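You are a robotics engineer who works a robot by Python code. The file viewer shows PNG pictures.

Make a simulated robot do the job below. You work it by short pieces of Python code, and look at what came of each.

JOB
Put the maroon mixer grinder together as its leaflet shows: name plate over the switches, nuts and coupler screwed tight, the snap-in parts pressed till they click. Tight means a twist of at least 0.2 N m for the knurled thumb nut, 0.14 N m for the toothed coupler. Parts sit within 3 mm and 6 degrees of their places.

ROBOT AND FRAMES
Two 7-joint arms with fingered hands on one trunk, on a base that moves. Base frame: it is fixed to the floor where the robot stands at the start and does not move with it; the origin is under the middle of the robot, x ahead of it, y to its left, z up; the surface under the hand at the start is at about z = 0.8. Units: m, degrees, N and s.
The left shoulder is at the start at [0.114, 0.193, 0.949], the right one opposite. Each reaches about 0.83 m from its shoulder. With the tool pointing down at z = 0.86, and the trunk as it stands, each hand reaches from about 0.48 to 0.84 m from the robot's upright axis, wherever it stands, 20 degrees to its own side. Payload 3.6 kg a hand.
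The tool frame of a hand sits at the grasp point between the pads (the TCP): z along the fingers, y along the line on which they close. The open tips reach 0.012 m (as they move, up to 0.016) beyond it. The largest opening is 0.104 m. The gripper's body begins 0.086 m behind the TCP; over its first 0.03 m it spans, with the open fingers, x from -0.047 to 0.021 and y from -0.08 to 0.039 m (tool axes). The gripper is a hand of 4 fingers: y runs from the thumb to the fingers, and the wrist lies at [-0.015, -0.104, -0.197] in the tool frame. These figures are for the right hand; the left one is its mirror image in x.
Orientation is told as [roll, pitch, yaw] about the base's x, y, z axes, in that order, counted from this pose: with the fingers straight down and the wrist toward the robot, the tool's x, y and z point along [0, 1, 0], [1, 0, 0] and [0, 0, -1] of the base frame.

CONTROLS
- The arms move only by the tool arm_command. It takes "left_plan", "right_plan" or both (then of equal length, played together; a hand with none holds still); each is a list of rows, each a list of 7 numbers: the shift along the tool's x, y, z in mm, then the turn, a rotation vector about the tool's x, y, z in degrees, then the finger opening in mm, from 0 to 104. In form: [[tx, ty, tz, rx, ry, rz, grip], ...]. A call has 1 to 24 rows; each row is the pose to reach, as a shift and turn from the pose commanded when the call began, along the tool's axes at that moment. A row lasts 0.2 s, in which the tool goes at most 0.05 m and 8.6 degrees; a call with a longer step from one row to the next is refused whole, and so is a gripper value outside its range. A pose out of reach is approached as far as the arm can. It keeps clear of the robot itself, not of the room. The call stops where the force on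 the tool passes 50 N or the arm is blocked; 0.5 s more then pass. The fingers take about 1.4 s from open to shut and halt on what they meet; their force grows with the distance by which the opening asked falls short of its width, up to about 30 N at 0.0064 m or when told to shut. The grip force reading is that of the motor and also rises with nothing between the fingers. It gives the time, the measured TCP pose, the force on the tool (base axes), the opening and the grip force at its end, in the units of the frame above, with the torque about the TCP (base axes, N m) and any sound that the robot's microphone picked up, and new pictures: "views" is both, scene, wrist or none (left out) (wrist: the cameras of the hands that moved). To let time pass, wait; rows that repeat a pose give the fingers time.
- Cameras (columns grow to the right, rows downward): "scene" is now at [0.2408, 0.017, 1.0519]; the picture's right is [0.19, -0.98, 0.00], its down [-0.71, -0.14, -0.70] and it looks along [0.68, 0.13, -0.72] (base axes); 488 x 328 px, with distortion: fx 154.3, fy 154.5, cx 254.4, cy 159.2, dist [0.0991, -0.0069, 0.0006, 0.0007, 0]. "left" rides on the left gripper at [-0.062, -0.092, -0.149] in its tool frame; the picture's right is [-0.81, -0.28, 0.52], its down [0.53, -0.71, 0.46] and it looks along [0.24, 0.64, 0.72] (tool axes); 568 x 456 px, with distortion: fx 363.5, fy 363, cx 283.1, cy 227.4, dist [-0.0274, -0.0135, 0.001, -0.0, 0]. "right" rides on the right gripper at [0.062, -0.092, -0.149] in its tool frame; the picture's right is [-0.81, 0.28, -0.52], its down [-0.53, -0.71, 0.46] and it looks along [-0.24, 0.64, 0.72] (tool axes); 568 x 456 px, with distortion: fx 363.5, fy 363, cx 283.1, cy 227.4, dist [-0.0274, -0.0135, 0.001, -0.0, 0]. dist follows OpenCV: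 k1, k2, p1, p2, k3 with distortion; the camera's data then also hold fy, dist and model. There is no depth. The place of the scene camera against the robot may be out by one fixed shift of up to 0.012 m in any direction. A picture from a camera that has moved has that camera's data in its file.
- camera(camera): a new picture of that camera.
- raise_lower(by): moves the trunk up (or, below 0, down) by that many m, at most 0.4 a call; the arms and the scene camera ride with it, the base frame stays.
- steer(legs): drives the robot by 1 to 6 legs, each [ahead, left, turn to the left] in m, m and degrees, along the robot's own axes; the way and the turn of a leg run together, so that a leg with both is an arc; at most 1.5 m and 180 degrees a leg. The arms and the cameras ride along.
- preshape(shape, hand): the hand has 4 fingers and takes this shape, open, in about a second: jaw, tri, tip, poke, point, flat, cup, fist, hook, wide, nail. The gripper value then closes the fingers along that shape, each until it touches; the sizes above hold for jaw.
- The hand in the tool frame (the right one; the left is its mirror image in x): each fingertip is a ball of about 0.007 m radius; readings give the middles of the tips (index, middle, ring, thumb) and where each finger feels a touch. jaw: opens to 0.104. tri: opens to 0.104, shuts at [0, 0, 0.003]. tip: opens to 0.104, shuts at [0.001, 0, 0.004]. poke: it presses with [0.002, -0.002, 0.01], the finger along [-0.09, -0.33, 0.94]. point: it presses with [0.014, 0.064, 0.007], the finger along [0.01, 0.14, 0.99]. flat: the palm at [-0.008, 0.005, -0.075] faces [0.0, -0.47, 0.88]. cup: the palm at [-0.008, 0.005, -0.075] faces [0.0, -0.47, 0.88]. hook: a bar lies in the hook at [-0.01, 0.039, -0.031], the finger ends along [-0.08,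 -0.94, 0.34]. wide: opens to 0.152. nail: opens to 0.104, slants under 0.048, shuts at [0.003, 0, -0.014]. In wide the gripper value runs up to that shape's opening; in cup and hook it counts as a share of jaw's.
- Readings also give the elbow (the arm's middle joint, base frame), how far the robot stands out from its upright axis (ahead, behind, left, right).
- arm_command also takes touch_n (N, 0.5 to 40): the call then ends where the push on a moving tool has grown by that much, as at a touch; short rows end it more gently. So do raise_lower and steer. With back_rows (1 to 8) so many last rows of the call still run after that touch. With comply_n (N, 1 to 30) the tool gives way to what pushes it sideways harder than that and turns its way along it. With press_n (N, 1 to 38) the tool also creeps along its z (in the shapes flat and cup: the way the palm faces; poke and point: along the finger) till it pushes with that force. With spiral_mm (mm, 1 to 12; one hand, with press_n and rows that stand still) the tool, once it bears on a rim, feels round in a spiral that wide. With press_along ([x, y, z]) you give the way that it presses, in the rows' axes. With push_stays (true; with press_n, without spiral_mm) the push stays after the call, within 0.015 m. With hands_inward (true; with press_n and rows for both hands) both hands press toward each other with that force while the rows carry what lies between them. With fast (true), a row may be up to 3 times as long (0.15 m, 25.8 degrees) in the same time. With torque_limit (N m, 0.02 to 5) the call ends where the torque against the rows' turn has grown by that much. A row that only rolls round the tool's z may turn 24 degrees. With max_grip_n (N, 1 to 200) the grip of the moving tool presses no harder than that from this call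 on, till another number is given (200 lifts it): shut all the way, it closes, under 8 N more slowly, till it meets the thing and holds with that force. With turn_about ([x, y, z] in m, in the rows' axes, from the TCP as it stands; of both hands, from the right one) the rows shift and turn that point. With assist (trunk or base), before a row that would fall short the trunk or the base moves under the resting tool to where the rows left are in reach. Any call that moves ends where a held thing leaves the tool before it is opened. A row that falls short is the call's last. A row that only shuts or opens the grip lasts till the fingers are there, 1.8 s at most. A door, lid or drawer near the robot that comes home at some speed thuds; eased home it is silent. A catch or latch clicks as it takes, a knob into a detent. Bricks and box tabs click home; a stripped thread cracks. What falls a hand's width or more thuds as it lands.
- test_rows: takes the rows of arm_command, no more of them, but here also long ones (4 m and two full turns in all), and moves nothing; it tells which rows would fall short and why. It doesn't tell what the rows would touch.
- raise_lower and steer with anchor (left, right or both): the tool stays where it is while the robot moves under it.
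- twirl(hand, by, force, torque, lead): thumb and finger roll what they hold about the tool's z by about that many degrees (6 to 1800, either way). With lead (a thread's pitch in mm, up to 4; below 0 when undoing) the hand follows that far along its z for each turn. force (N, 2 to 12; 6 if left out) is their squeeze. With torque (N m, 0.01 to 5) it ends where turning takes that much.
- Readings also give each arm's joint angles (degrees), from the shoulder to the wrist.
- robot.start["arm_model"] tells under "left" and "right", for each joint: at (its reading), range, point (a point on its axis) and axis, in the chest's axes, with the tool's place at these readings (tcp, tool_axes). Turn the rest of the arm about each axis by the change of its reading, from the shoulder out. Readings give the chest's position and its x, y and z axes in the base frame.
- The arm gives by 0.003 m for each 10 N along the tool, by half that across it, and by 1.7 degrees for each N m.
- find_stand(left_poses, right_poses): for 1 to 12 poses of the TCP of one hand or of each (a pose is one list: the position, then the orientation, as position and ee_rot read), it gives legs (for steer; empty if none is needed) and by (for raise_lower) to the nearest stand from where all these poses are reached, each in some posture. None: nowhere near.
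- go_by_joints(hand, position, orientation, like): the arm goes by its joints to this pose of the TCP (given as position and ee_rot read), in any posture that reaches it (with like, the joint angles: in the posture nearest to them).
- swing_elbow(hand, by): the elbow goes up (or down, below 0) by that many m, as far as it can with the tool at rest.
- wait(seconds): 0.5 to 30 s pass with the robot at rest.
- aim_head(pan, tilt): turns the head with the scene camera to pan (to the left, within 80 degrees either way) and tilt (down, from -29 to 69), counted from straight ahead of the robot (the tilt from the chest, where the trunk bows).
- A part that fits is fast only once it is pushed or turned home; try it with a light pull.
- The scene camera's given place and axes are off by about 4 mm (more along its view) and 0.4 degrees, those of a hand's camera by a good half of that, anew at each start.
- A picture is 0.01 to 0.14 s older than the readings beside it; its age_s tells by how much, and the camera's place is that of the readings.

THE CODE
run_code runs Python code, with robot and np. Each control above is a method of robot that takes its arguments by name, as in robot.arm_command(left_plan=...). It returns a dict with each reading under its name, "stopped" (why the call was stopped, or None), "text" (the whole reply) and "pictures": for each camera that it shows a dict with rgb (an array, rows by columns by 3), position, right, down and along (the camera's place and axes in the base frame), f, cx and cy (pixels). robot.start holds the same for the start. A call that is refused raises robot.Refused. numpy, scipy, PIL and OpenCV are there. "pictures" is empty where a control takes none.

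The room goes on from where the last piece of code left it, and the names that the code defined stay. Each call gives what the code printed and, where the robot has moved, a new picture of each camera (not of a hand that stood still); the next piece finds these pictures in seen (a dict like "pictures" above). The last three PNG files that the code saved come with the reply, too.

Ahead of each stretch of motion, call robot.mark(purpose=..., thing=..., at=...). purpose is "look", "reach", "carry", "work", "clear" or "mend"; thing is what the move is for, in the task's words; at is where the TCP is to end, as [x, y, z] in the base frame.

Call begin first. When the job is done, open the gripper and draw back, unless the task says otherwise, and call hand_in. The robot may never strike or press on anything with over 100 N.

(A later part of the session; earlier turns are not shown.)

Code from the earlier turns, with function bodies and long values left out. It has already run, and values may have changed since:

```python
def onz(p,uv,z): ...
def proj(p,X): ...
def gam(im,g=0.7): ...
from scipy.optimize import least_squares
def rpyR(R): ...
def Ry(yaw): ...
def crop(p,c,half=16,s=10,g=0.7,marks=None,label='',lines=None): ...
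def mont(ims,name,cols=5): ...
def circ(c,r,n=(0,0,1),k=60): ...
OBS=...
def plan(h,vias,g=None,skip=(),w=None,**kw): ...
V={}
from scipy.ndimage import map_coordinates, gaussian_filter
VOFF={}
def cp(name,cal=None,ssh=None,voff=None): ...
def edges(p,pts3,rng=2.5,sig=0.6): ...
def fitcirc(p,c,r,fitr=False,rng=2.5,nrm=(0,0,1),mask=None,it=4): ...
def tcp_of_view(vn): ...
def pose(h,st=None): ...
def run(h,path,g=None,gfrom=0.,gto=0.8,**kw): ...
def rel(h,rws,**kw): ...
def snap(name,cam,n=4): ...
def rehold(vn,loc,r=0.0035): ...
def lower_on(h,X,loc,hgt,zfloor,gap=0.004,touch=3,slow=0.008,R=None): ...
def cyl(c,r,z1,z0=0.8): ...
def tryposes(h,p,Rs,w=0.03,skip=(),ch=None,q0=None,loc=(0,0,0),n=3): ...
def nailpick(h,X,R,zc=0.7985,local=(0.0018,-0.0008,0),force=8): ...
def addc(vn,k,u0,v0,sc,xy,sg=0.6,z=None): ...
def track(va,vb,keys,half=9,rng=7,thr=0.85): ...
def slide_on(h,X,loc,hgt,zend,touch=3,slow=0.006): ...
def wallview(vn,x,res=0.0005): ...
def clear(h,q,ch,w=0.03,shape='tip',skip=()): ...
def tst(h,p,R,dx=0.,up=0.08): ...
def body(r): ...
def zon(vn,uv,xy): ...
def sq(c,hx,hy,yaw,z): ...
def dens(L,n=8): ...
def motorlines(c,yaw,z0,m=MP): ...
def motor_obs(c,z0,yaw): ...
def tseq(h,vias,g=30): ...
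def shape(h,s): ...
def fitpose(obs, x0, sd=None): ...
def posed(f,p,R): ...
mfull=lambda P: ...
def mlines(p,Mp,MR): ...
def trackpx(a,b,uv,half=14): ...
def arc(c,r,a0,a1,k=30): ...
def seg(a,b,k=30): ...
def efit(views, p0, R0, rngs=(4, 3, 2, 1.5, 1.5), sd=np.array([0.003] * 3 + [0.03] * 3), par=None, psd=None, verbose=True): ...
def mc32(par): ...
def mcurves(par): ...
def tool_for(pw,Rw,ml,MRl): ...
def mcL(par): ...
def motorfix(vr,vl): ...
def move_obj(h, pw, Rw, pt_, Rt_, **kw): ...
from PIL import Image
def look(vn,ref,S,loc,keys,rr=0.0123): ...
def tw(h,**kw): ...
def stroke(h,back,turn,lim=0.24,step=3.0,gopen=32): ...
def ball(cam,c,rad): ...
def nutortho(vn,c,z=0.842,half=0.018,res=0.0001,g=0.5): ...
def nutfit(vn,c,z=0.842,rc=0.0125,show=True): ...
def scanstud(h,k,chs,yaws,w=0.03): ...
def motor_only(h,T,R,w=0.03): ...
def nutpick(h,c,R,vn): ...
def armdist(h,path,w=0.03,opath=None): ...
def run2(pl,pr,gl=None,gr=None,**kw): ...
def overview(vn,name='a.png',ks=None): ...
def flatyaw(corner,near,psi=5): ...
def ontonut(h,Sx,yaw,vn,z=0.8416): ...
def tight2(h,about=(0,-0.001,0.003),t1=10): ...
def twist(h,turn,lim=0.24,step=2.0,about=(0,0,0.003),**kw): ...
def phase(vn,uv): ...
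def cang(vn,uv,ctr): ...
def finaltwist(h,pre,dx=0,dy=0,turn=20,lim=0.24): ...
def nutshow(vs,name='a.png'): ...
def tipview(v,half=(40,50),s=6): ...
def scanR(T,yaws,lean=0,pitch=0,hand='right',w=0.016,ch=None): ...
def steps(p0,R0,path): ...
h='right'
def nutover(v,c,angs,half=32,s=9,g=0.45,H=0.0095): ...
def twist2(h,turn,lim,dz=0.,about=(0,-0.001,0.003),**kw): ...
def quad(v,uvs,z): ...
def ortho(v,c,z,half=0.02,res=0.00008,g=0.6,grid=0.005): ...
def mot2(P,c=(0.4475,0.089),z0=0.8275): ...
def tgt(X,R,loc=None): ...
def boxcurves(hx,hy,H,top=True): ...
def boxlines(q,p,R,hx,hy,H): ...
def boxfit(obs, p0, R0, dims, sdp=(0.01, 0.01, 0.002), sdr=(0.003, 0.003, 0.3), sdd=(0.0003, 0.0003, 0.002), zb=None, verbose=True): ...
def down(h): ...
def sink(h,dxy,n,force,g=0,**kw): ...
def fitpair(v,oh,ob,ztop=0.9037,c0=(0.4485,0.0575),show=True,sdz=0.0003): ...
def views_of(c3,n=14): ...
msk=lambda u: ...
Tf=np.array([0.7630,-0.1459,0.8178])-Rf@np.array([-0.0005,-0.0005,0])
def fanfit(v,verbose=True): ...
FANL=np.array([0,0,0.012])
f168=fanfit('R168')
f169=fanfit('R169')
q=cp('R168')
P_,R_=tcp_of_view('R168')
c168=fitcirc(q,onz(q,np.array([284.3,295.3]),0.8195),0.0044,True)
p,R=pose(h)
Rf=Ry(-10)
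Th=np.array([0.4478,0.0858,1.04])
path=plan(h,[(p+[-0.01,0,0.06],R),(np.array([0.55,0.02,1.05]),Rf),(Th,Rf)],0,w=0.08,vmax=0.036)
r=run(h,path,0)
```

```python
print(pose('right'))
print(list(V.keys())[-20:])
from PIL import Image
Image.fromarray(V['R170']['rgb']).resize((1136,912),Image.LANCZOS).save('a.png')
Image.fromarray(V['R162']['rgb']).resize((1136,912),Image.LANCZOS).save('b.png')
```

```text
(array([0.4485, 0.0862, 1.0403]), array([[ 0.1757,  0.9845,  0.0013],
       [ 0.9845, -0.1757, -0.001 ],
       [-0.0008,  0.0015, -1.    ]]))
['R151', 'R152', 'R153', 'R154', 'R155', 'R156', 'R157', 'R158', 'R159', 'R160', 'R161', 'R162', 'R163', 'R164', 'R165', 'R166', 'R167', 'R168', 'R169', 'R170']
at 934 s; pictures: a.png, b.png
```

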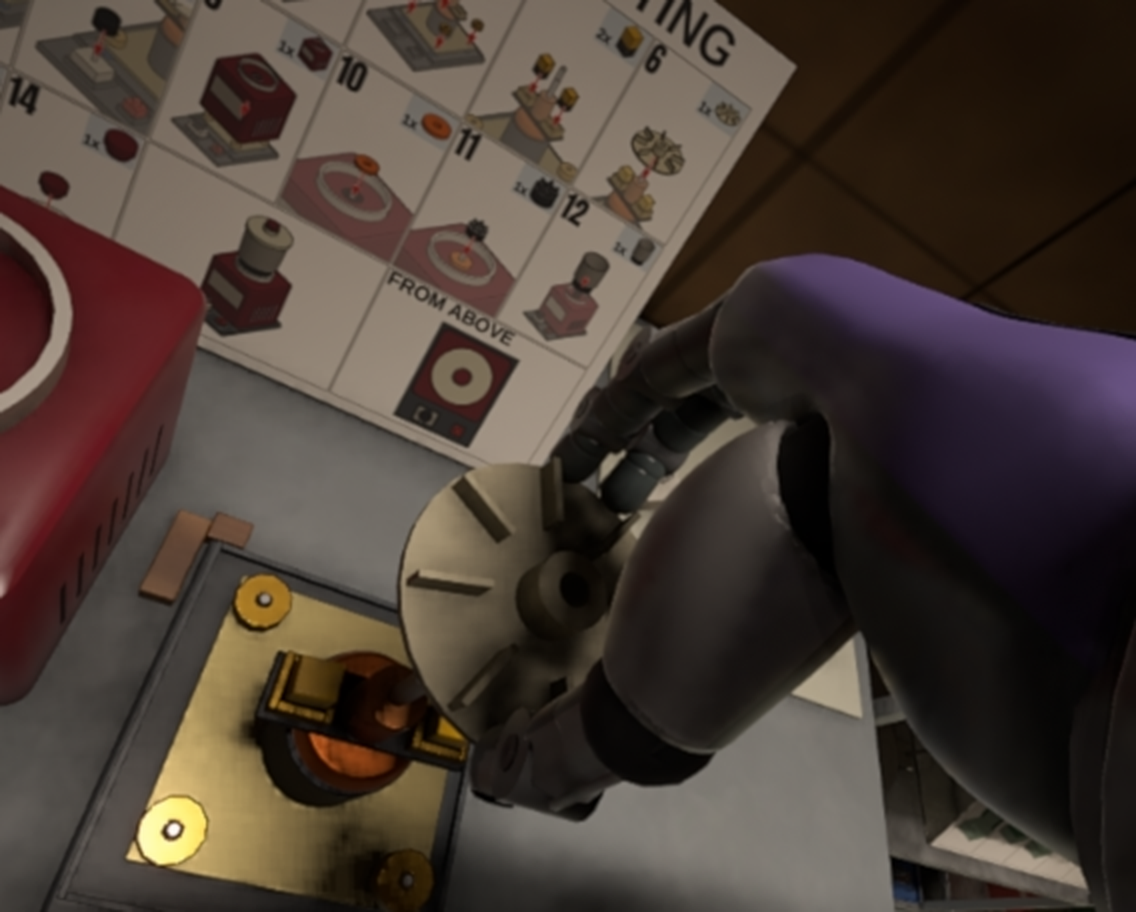

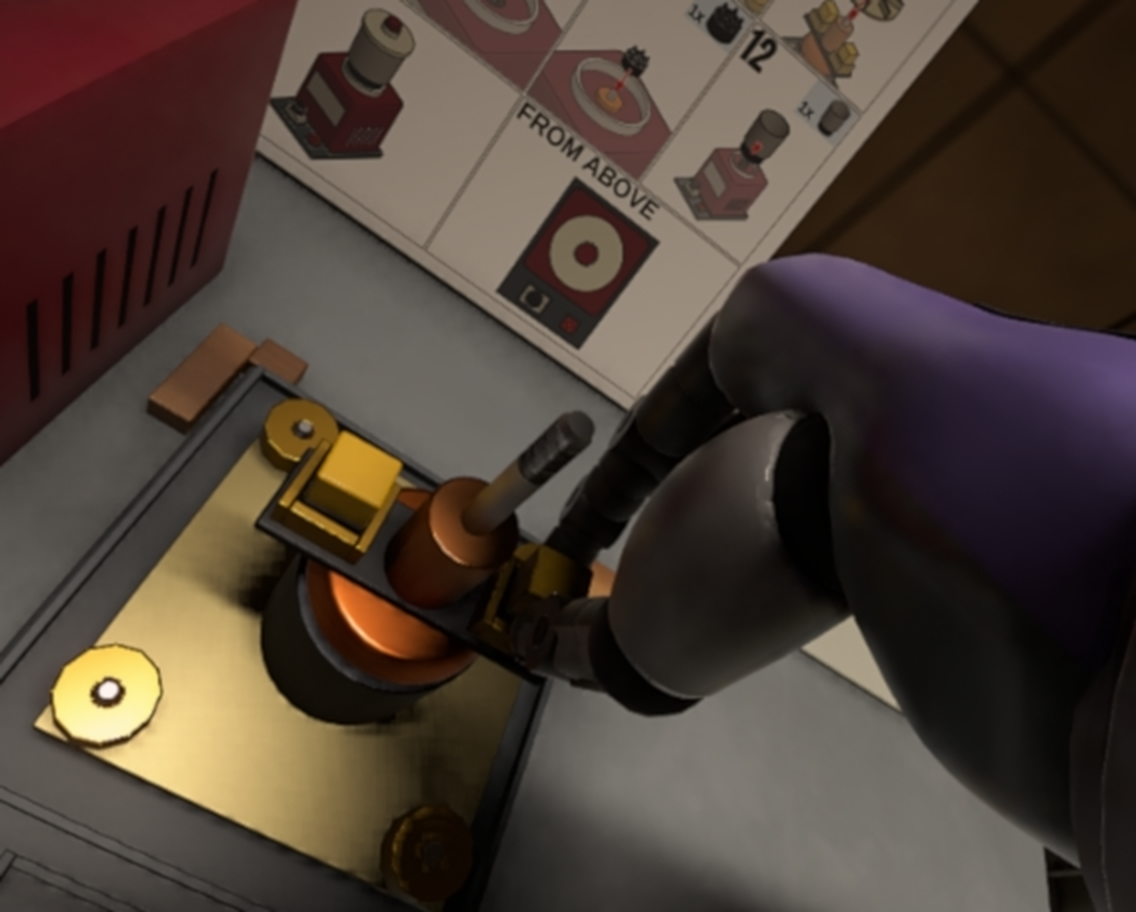

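```python
SH=np.array([0.4478,0.0858])
STUD={'NL':(0.3988,0.1365),'NR':(0.3977,0.036),'FL':(0.495,0.138),'FR':(0.497,0.039)}
def shlines(q,sh=SH):
    L=[proj(q,circ(np.r_[sh,0.9237],0.0117)),proj(q,circ(np.r_[sh,0.9697],0.0039)),proj(q,circ(np.r_[sh,0.9237],0.0039))]
    return L
ims=[]
for v in ['R160','R161','R162','R163','R170']:
    q=cp(v);print(v,tcp_of_view(v)[0].round(4),rpyR(tcp_of_view(v)[1]).round(1))
    c=proj(q,np.r_[SH,0.942])
    ims.append(crop(q,c,(55,50),5,g=0.55,lines=shlines(q),label=v))
mont(ims,'a.png',3)
ims=[]
for v in ['R160','R161','R162','R163','R170']:
    q=cp(v)
    for k in ['NL','FL','NR']:
        c=proj(q,np.r_[STUD[k],0.8443])
        ims.append(crop(q,c,12,10,g=0.7,lines=[proj(q,circ(np.r_[STUD[k],0.8443],0.003))],label=v+k))
mont(ims,'b.png',6)
```

```text
R160 [0.4473 0.0566 0.9369] [-0.  -0.   0.7]
R161 [0.4464 0.0568 0.9274] [ 0.  -0.   0.7]
R162 [0.447  0.0565 0.9172] [ 0.  -0.   0.7]
R163 [0.4439 0.0593 0.9281] [ 0.4 -0.6  0.6]
R170 [0.4485 0.0862 1.0403] [ -0.   -0.1 -10.1]
at 934 s; pictures: a.png, b.png
```

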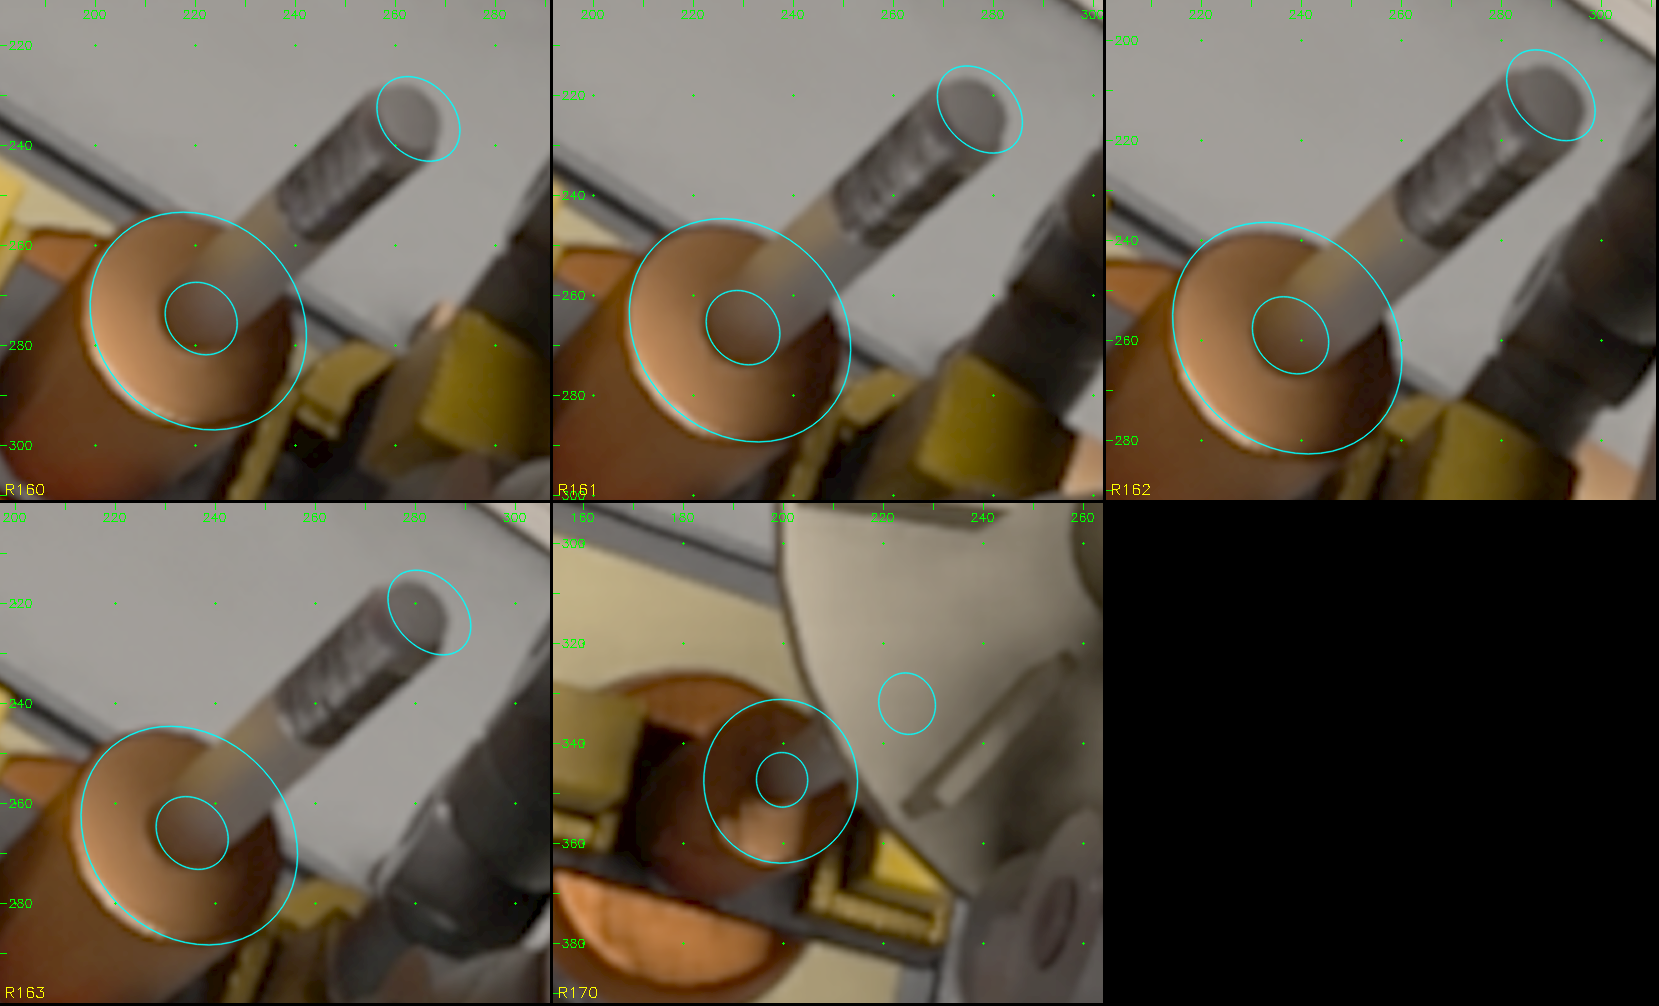

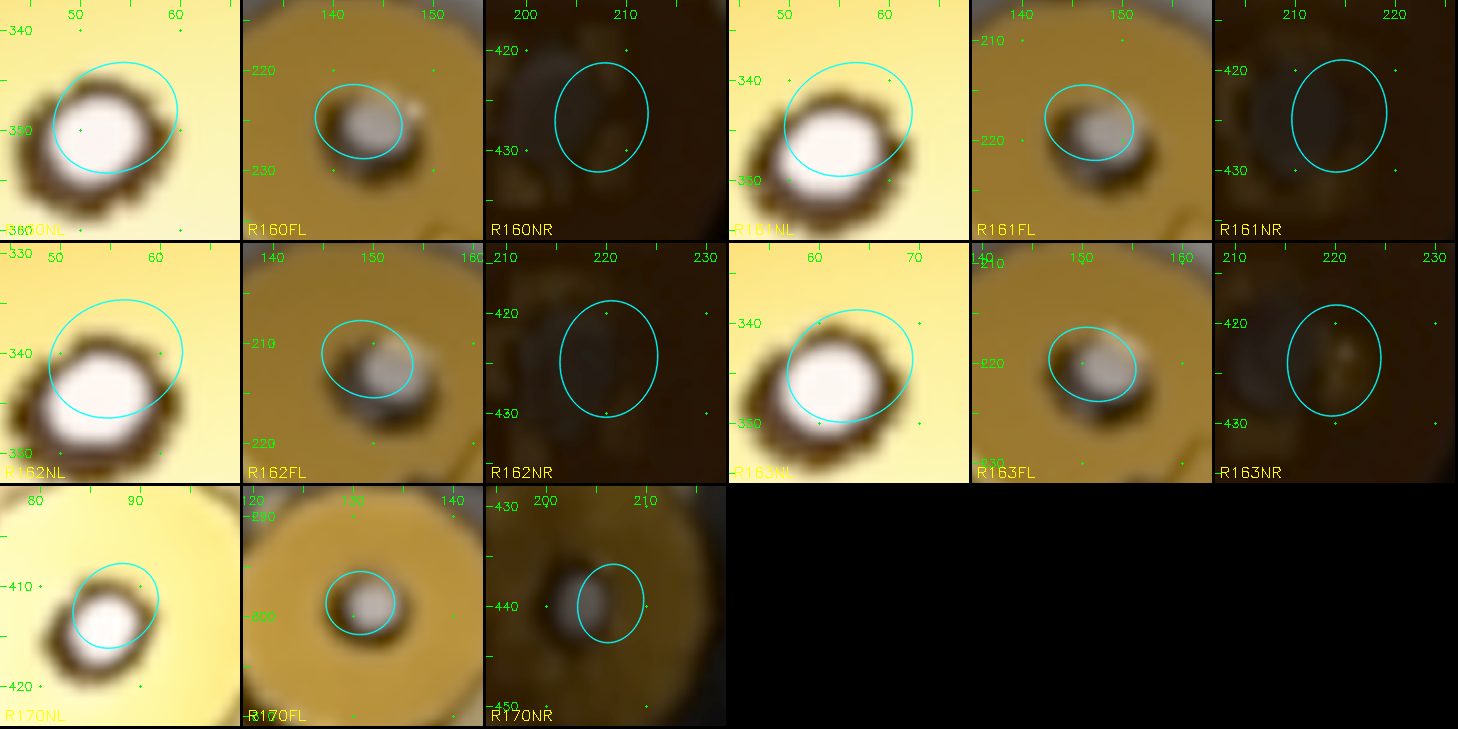

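```python
def blob(v,u,r=5.0,ch=2):
    im=V[v]['rgb'].astype(float)[...,ch];u=np.array(u,float)
    for it in range(4):
        o=np.arange(-r,r+1e-6,0.2);X,Y=np.meshgrid(u[0]+o,u[1]+o);I=map_coordinates(im,[Y,X],order=3);m=(X-u[0])**2+(Y-u[1])**2<r*r
        lo=np.percentile(I[m],8);hi=np.percentile(I[m],92);w=np.clip((I-(lo+0.45*(hi-lo)))/(0.3*(hi-lo)),0,1)*m
        u=np.array([(X*w).sum(),(Y*w).sum()])/w.sum()
    return u
SO={('R160','NL'):(51.9,350.4),('R160','FL'):(143.9,225.3),('R161','NL'):(54.6,347.0),('R161','FL'):(148.5,219.2),('R162','NL'):(53.8,344.3),('R162','FL'):(151.9,212.7),('R163','NL'):(61.4,346.4),('R163','FL'):(152.6,220.5),('R170','NL'):(86.5,414.2),('R170','FL'):(131.7,299.0),('R170','NR'):(203.6,439.8),
    ('R160','NR'):(202.8,426),('R161','NR'):(209.5,424.5),('R162','NR'):(215.5,424.5),('R163','NR'):(214.3,423)}
for k,u in SO.items():
    r=(6.5 if k[1]=='NL' else 5) if k[0]!='R170' else 4.2
    b=blob(k[0],u,r);print(k,u,b.round(2),onz(cp(k[0]),b,0.8443).round(4))
ims=[]
for v in ['R160','R161','R162','R163']:
    q=cp(v);ims.append(crop(q,SO[(v,'NR')],(30,28),6,g=0.3,label=v))
q=cp('R170');ims.append(crop(q,(200,348),(30,28),6,g=0.4,label='R170'))
mont(ims,'a.png',3)
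mont([crop(cp('R170'),(170,345),(70,55),7,g=0.5),crop(cp('R162'),(185,255),(70,55),7,g=0.5)],'b.png',2)
```

```text
('R160', 'NL') (51.9, 350.4) [ 51.53 350.93] [0.3974 0.1367 0.8443]
('R160', 'FL') (143.9, 225.3) [144.76 225.28] [0.4958 0.1367 0.8443]
('R161', 'NL') (54.6, 347.0) [ 54.05 347.36] [0.3969 0.1362 0.8443]
('R161', 'FL') (148.5, 219.2) [148.95 219.29] [0.4952 0.1363 0.8443]
('R162', 'NL') (53.8, 344.3) [ 53.76 344.7 ] [0.3967 0.136  0.8443]
('R162', 'FL') (151.9, 212.7) [152.23 212.61] [0.4955 0.1361 0.8443]
('R163', 'NL') (61.4, 346.4) [ 60.88 346.56] [0.3973 0.1367 0.8443]
('R163', 'FL') (152.6, 220.5) [152.94 220.17] [0.4957 0.1369 0.8443]
('R170', 'NL') (86.5, 414.2) [ 86.39 414.32] [0.397  0.1366 0.8443]
('R170', 'FL') (131.7, 299.0) [132.1  298.92] [0.4952 0.1368 0.8443]
('R170', 'NR') (203.6, 439.8) [203.66 439.72] [0.3972 0.0385 0.8443]
('R160', 'NR') (202.8, 426) [202.09 423.53] [0.398  0.04   0.8443]
('R161', 'NR') (209.5, 424.5) [209.94 425.37] [0.3963 0.0384 0.8443]
('R162', 'NR') (215.5, 424.5) [216.48 423.79] [0.3972 0.0383 0.8443]
('R163', 'NR') (214.3, 423) [213.63 423.86] [0.3961 0.0397 0.8443]
at 934 s; pictures: a.png, b.png
```

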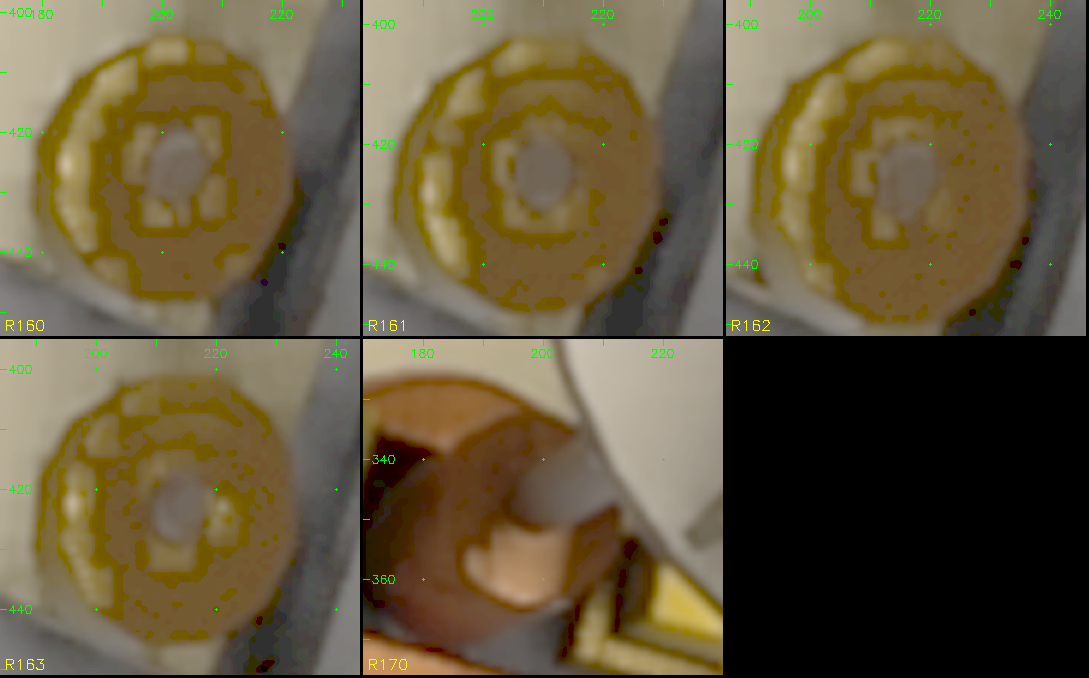

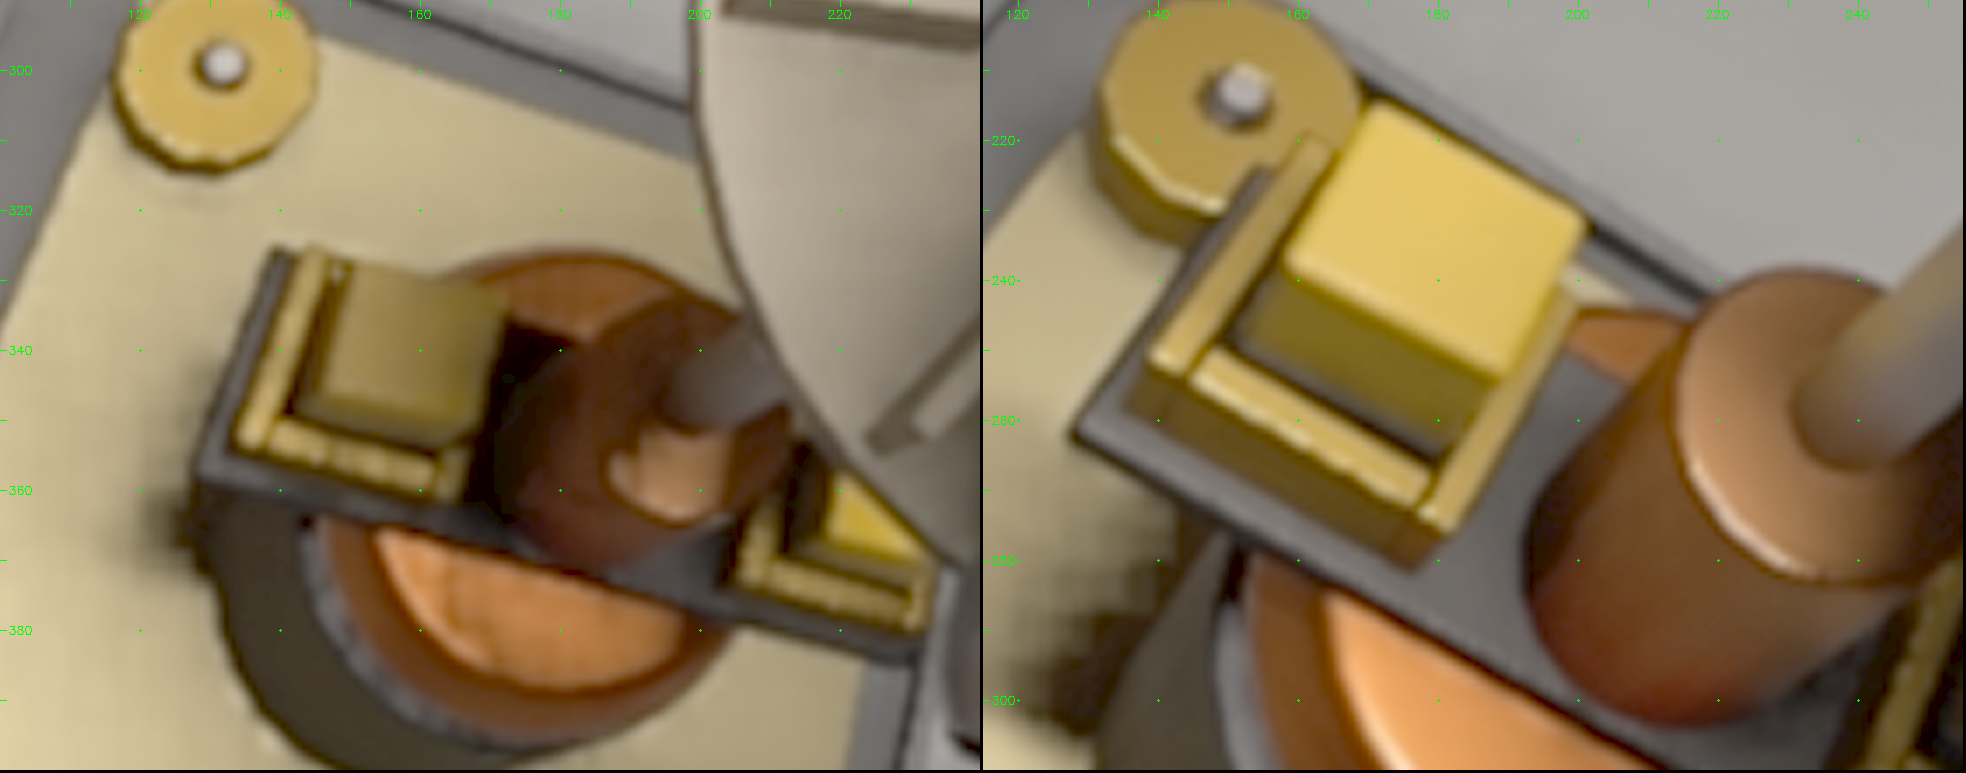

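```python
for k in SO:
    if k[1]!='NR' or k[0]=='R170':
        SO[k]=blob(k[0],SO[k],(6.5 if k[1]=='NL' else 5) if k[0]!='R170' else 4.2)
SO[('R160','NR')]=(202.3,425.5);SO[('R161','NR')]=(210,425);SO[('R162','NR')]=(216,425);SO[('R163','NR')]=(213.7,423.3)
def sil(q,c,r,z0,z1,n=15):
    d=np.array(c[:2])-q['position'][:2];D=np.linalg.norm(d);d/=D;t=np.array([-d[1],d[0]]);s=r/D;co=np.sqrt(1-s*s)
    return [np.array([np.r_[np.array(c[:2])+r*(sg*t*co-d*s),z] for z in np.linspace(z0,z1,n)]) for sg in(1,-1)]
def arc(q,c,r,a0,a1,n=25):
    d=np.array(c[:2])-q['position'][:2];b=np.arctan2(d[1],d[0]);a=b+np.radians(np.linspace(a0,a1,n))
    return np.c_[c[0]+r*np.cos(a),c[1]+r*np.sin(a),np.full(n,c[2])]
VS=['R160','R161','R162','R163','R170']
def curves(v,q,P):
    x,y,zc,rc,zt,rs,rt=P[:7]
    if v=='R170':
        return [arc(q,(x,y,zc),rc,30,110,12),arc(q,(x,y,zc),rc,170,250,12),sil(q,(x,y),rs,zc+0.001,zc+0.012,6)[0],sil(q,(x,y),rs,zc+0.001,zc+0.012,6)[1]]
    S=sil(q,(x,y),rs,zc+0.004,zt-0.022,12)
    return [arc(q,(x,y,zc),rc,30,130,14),arc(q,(x,y,zc),rc,140,230,14),arc(q,(x,y,zc),rc,290,330,8),S[0],S[1],arc(q,(x,y,zt),rt,-50,50,12),arc(q,(x,y,zc),rs,120,240,10)]+sil(q,(x,y),rc,zc-0.016,zc-0.002,6)[:1]
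P0=np.array([0.4472,0.0862,0.9237,0.0117,0.9697,0.0039,0.0034,0.397,0.1366,0.4952,0.1368,0.3972,0.0385,0.8443])
X=np.r_[P0,np.zeros(6*len(VS))]
def unpack(X): return X[:14],{v:X[14+6*i:20+6*i] for i,v in enumerate(VS)}
for rng in (4,3,2,1.5,1.5):
    P,O=unpack(X);E={}
    for v in VS:
        q=cp(v,voff=O[v]);E[v]=[]
        for C in curves(v,q,P):
            u,n,d,g=edges(q,C,rng);E[v].append((u+n*d[:,None],n,np.clip(g/1.0,0,1)*(g>0.15)))
    def f(X):
        P,O=unpack(X);r=[]
        for v in VS:
            q=cp(v,voff=O[v])
            for C,(u,n,w) in zip(curves(v,q,P),E[v]): r.append(((proj(q,C)-u)*n).sum(1)*w/0.6)
            for k,i in(('NL',7),('FL',9),('NR',11)):
                r.append((proj(q,np.r_[P[i:i+2],P[13]])-SO[(v,k)])/(0.25 if k!='NR' or v=='R170' else 0.6))
            r.append(O[v]/np.array([.0006]*3+[.002]*3))
        r.append([(P[13]-0.8443)/0.0005])
        return np.concatenate(r)
    s=least_squares(f,X,x_scale=0.001,loss='soft_l1');X=s.x
P,O=unpack(X);print(P.round(4));sd=np.sqrt(np.diag(np.linalg.inv(s.jac.T@s.jac)));print((sd[:14]*1000).round(2))
for v in VS: print(v,(O[v][:3]*1000).round(2),np.degrees(O[v][3:]).round(2))
ims=[]
for v in VS:
    q=cp(v,voff=O[v]);ims.append(crop(q,proj(q,np.r_[P[:2],0.942]),(55,50),5,g=0.5,lines=[proj(q,C) for C in curves(v,q,P)],label=v))
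mont(ims,'a.png',3)
```

```text
[0.4469 0.0864 0.9239 0.0114 0.9702 0.0039 0.0028 0.397  0.1362 0.4954 0.1364 0.3967 0.0386 0.8443]
[0.56 0.4  0.82 0.07 0.75 0.04 0.35 0.41 0.4  0.57 0.42 0.45 0.5  0.49]
R160 [-0.21 -0.2   0.17] [-0.06  0.05  0.03]
R161 [-0.08  0.13 -0.17] [-0.02 -0.05 -0.01]
R162 [ 0.45  0.51 -0.45] [-0.07  0.02  0.02]
R163 [ 0.02 -0.31  0.63] [-0.08  0.1   0.04]
R170 [-0.11 -0.05 -0.06] [-0.01 -0.01 -0.14]
at 934 s; pictures: a.png
```

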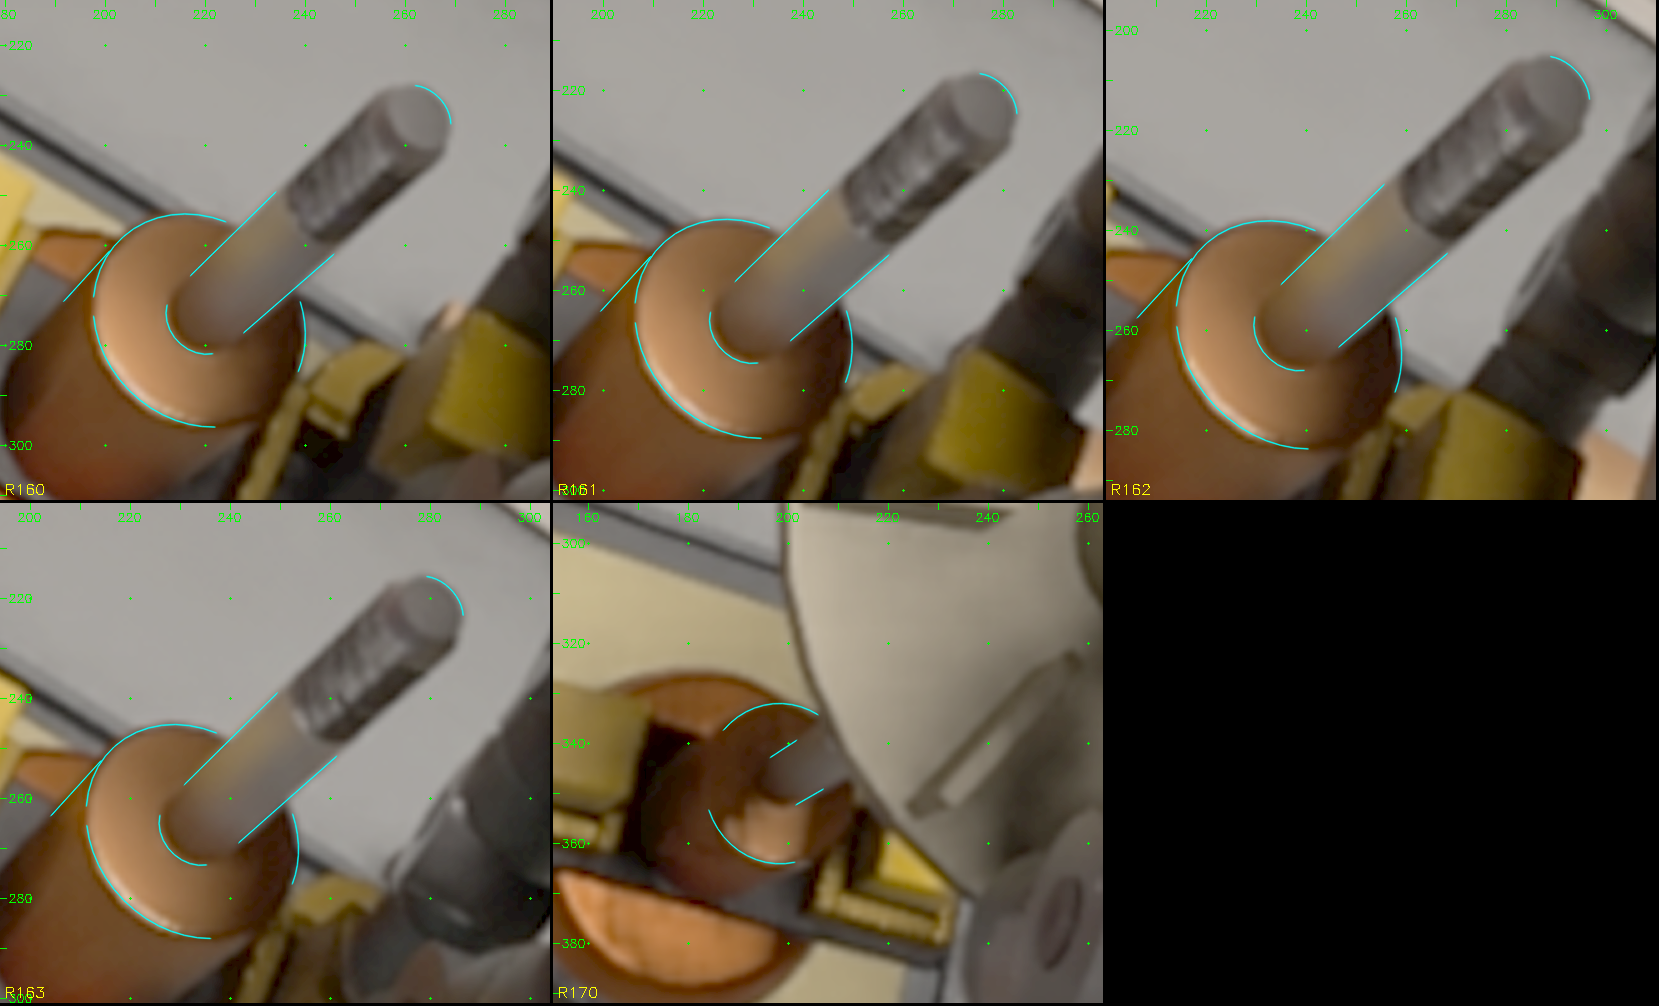

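```python
MOT=P.copy();VOFF['R170']=O['R170']
mont([crop(cp('R170'),(265,298),(75,75),7,g=0.5)],'a.png',1)
print(V['R170']['st']['right_fingertips'])
```

```text
[[0.0087, 0.0423, 0.0035], [-0.0082, 0.0414, 0.0043], [-0.026, -0.0036, -0.0663], [-0.0013, -0.0436, 0.0033]]
at 934 s; pictures: a.png
```

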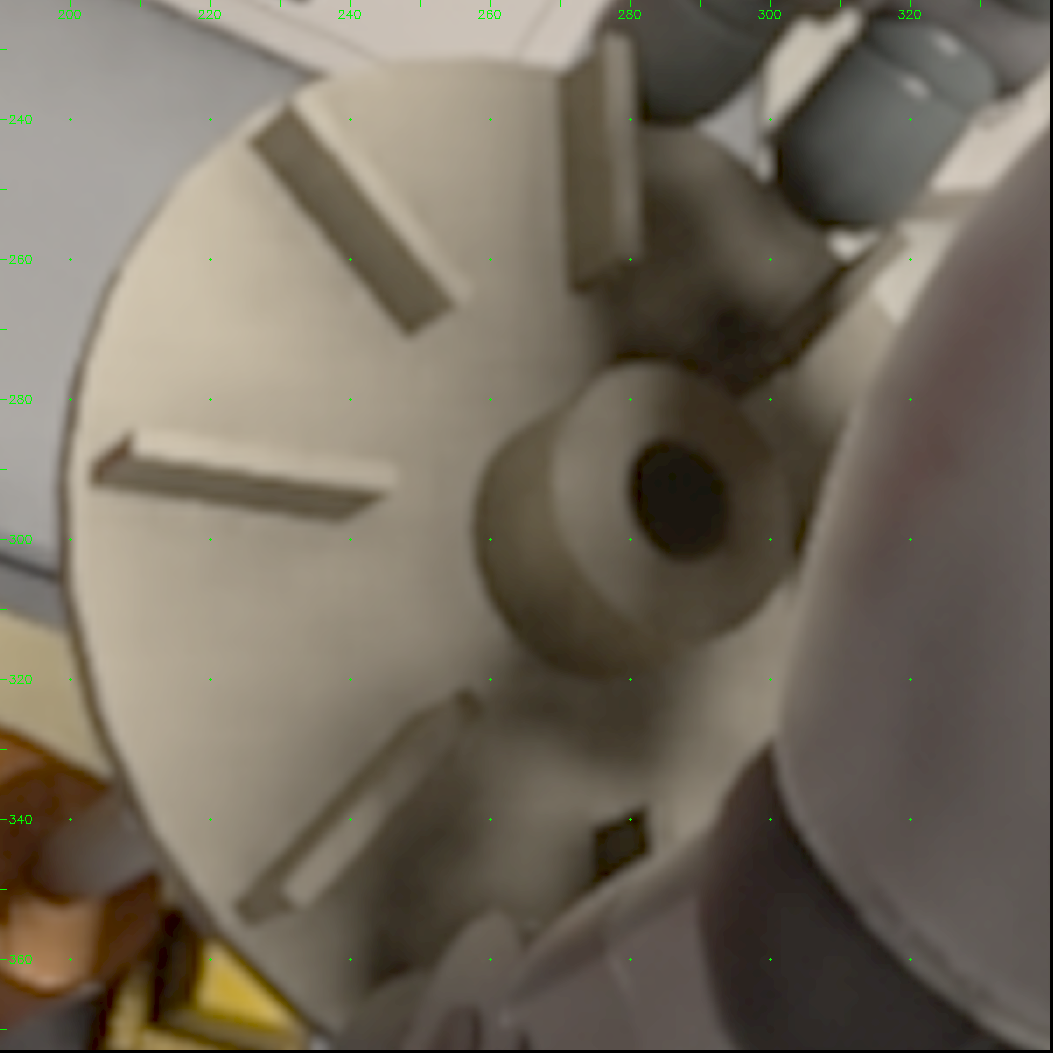

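```python
ims=[]
for v in ['R165','R166','R167','R168','R169','R170']:
    P_,R_=tcp_of_view(v);print(v,P_.round(4),rpyR(R_).round(1),V[v]['st']['right_fingertips'])
    q=cp(v);ft=np.array(V[v]['st']['right_fingertips'])
    c=proj(q,np.array([0.7627,-0.1459,0.815])) if v<'R169' else (265,298)
    ims.append(crop(q,c,(75,75),4,g=0.5,label=v,lines=[ball(q,P_+R_@ft[k],0.007) for k in (0,1,3)]))
mont(ims,'a.png',3);print(FANL)
```

```text
R165 [ 0.7633 -0.1462  0.828 ] [ -0.   -0.2 -13.5] [[-0.0004, 0.02, 0.0036], [-0.0096, -0.0042, -0.047], [-0.0245, -0.0069, -0.0553], [0.0, -0.0214, 0.0024]]
R166 [ 0.7643 -0.1457  0.828 ] [ -0.1  -0.5 -13.4] [[-0.0002, 0.0152, 0.0042], [-0.0092, -0.0046, -0.0475], [-0.0247, -0.0066, -0.0547], [0.0001, -0.0171, 0.0025]]
R167 [ 0.7629 -0.1459  0.8383] [ -0.1  -0.4 -13.4] [[0.008, 0.0561, 0.002], [-0.0104, 0.0539, 0.0029], [-0.0247, -0.0066, -0.0547], [0.0003, -0.0594, 0.0023]]
R168 [ 0.7636 -0.1458  0.8169] [ -0.    0.  -13.4] [[0.0084, 0.043, 0.0051], [-0.0082, 0.0414, 0.0043], [-0.0247, -0.0066, -0.0547], [-0.0002, -0.0433, 0.0028]]
R169 [ 0.7638 -0.146   0.8509] [  0.    0.  -13.5] [[0.0077, 0.0422, 0.0033], [-0.0082, 0.0414, 0.0043], [-0.0254, -0.0052, -0.0652], [-0.0001, -0.0424, 0.002]]
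R170 [0.4483 0.0859 1.0403] [ -0.1  -0.1 -10.3] [[0.0087, 0.0423, 0.0035], [-0.0082, 0.0414, 0.0043], [-0.026, -0.0036, -0.0663], [-0.0013, -0.0436, 0.0033]]
[0.    0.    0.012]
at 934 s; pictures: a.png
```

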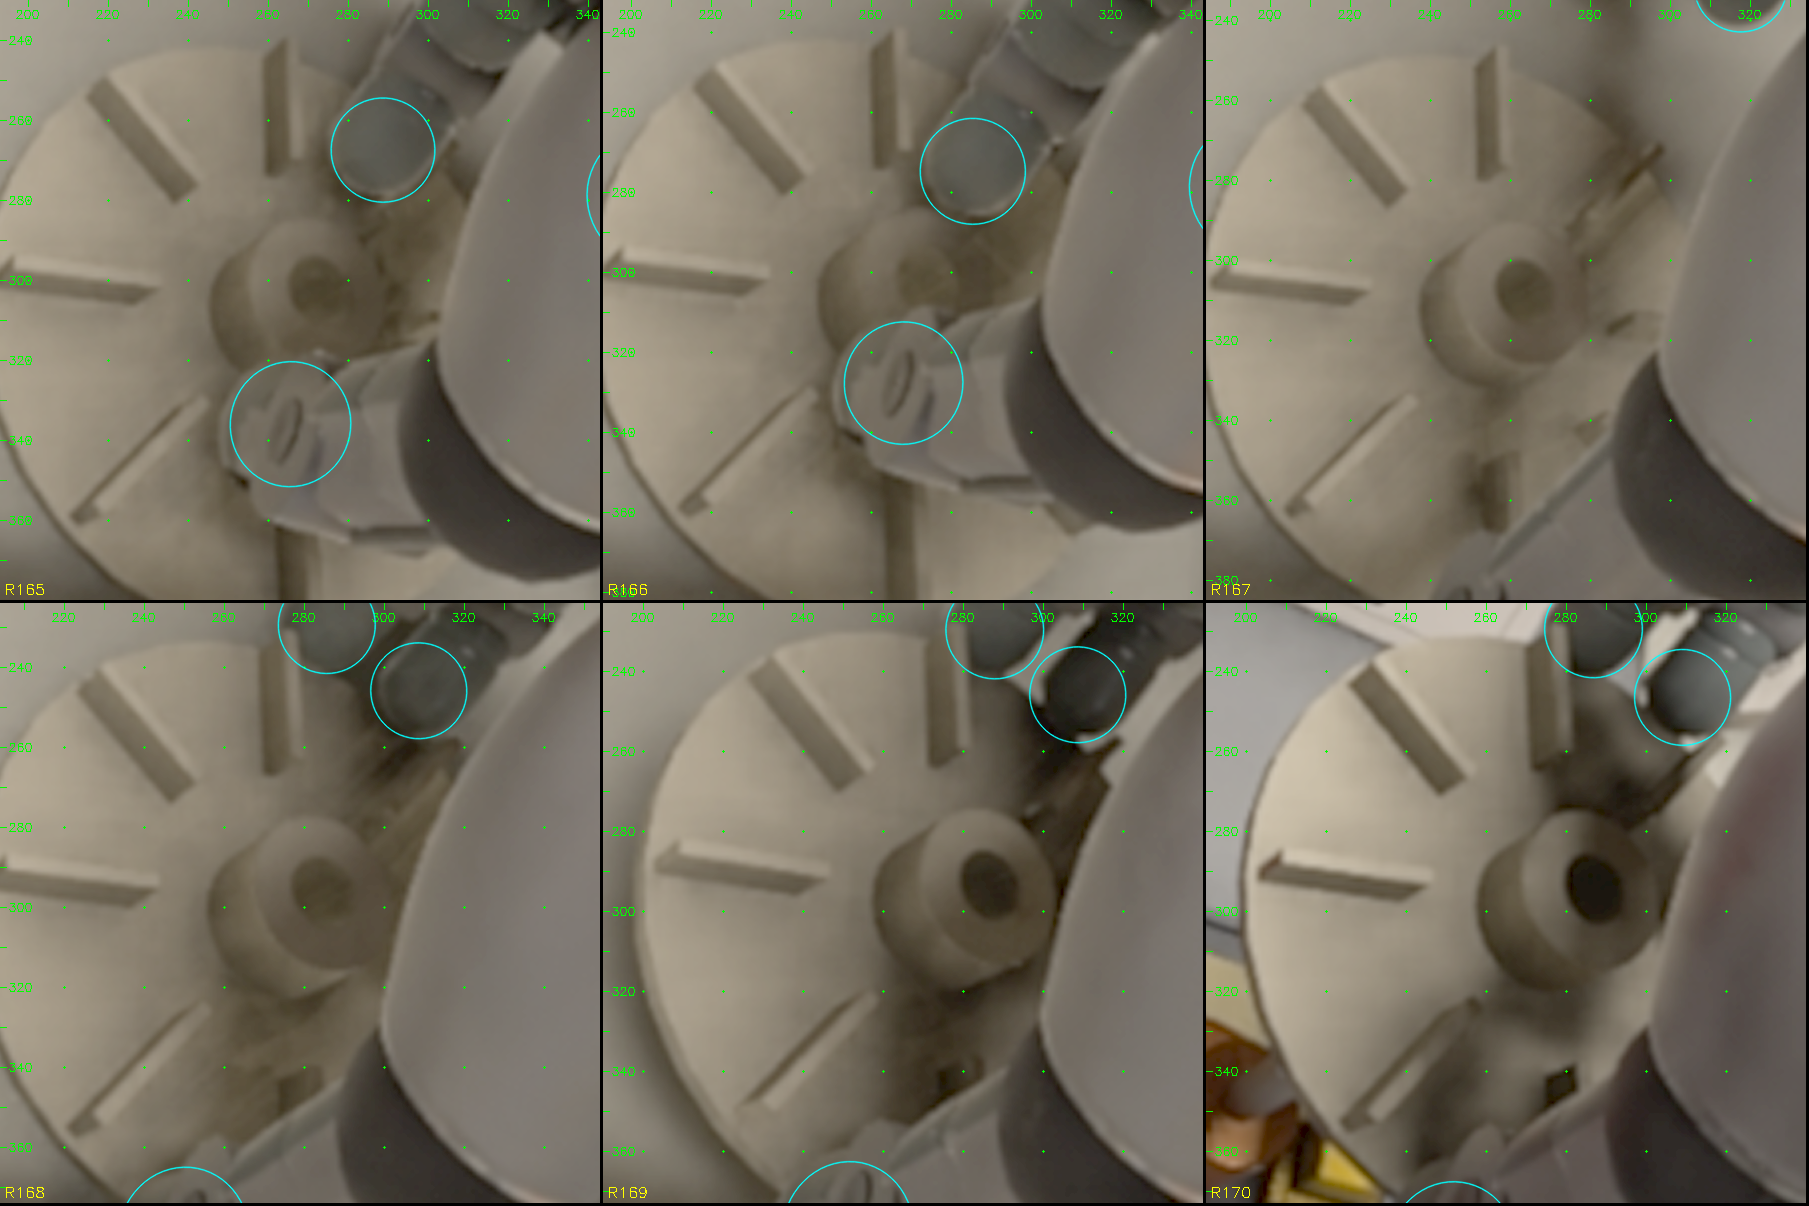

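```python
def fcur(par):
    rd,td,ri,ro,hb,tb,rh,hh,rho,ph=par;t=lambda a0,a1,n:np.radians(np.linspace(a0,a1,n))
    A=lambda r,z,a:np.c_[r*np.cos(a),r*np.sin(a),np.full(len(a),z)]
    cs=[A(rd,td,t(22,36,5)),A(rd,td,t(62,85,7)),A(rd,0,t(112,160,12)),A(rho,hh,t(0,345,24)),A(rh,td,t(90,195,12)),A(rh,hh,t(10,120,12))]
    for k in range(4):
        a=ph*10+np.radians(45*k);e=np.array([np.cos(a),np.sin(a),0]);n=np.array([-e[1],e[0],0]);z=np.array([0,0,1.])
        ln=lambda p,q,m=8:np.array([p+(q-p)*s for s in np.linspace(0.15,0.85,m)])
        sg=1 if k<3 else -1
        cs+=[ln(e*ri+sg*n*tb/2+z*td,e*ro+sg*n*tb/2+z*td),ln(e*ri+sg*n*tb/2+z*hb,e*ro+sg*n*tb/2+z*hb),ln(e*ri+sg*n*tb/2+z*td,e*ri+sg*n*tb/2+z*hb,5),ln(e*ro+sg*n*tb/2+z*td,e*ro+sg*n*tb/2+z*hb,5)]
    return cs
v='R168';q=cp(v);P_,R_=tcp_of_view(v);Rw=np.c_[R_[:,1],R_[:,0],-R_[:,2]];p0=P_+R_@np.array([-0.0008,-0.00075,0.012])
for u in [(269,267),(269,236),(246,273),(223,245),(236,300),(221,357),(252,325)]:
    X=Rw.T@(onz(q,np.array(u,float),0.807)-p0);print(u,(X*1000).round(1),np.hypot(*X[:2]).round(4),np.degrees(np.arctan2(X[1],X[0])).round(1))
par=np.array([0.0403,0.002,0.0165,0.039,0.011,0.002,0.0103,0.0147,0.0044,np.radians(13)/10])
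mont([crop(q,(260,300),(75,75),7,g=0.5,lines=[proj(q,p0+C@Rw.T) for C in fcur(par)])],'a.png',1)
```

```text
(269, 267) [18.6  8.8  2.1] 0.0206 25.3
(269, 236) [36.8 15.5  2.1] 0.04 22.8
(246, 273) [ 7.8 19.3  2.1] 0.0209 68.0
(223, 245) [15.2 36.6  2.1] 0.0397 67.5
(236, 300) [-8.3 18.6  2.1] 0.0204 114.2
(221, 357) [-36.2  14.7   2.1] 0.0391 158.0
(252, 325) [-15.7   6.3   2.1] 0.0169 158.2
at 934 s; pictures: a.png
```

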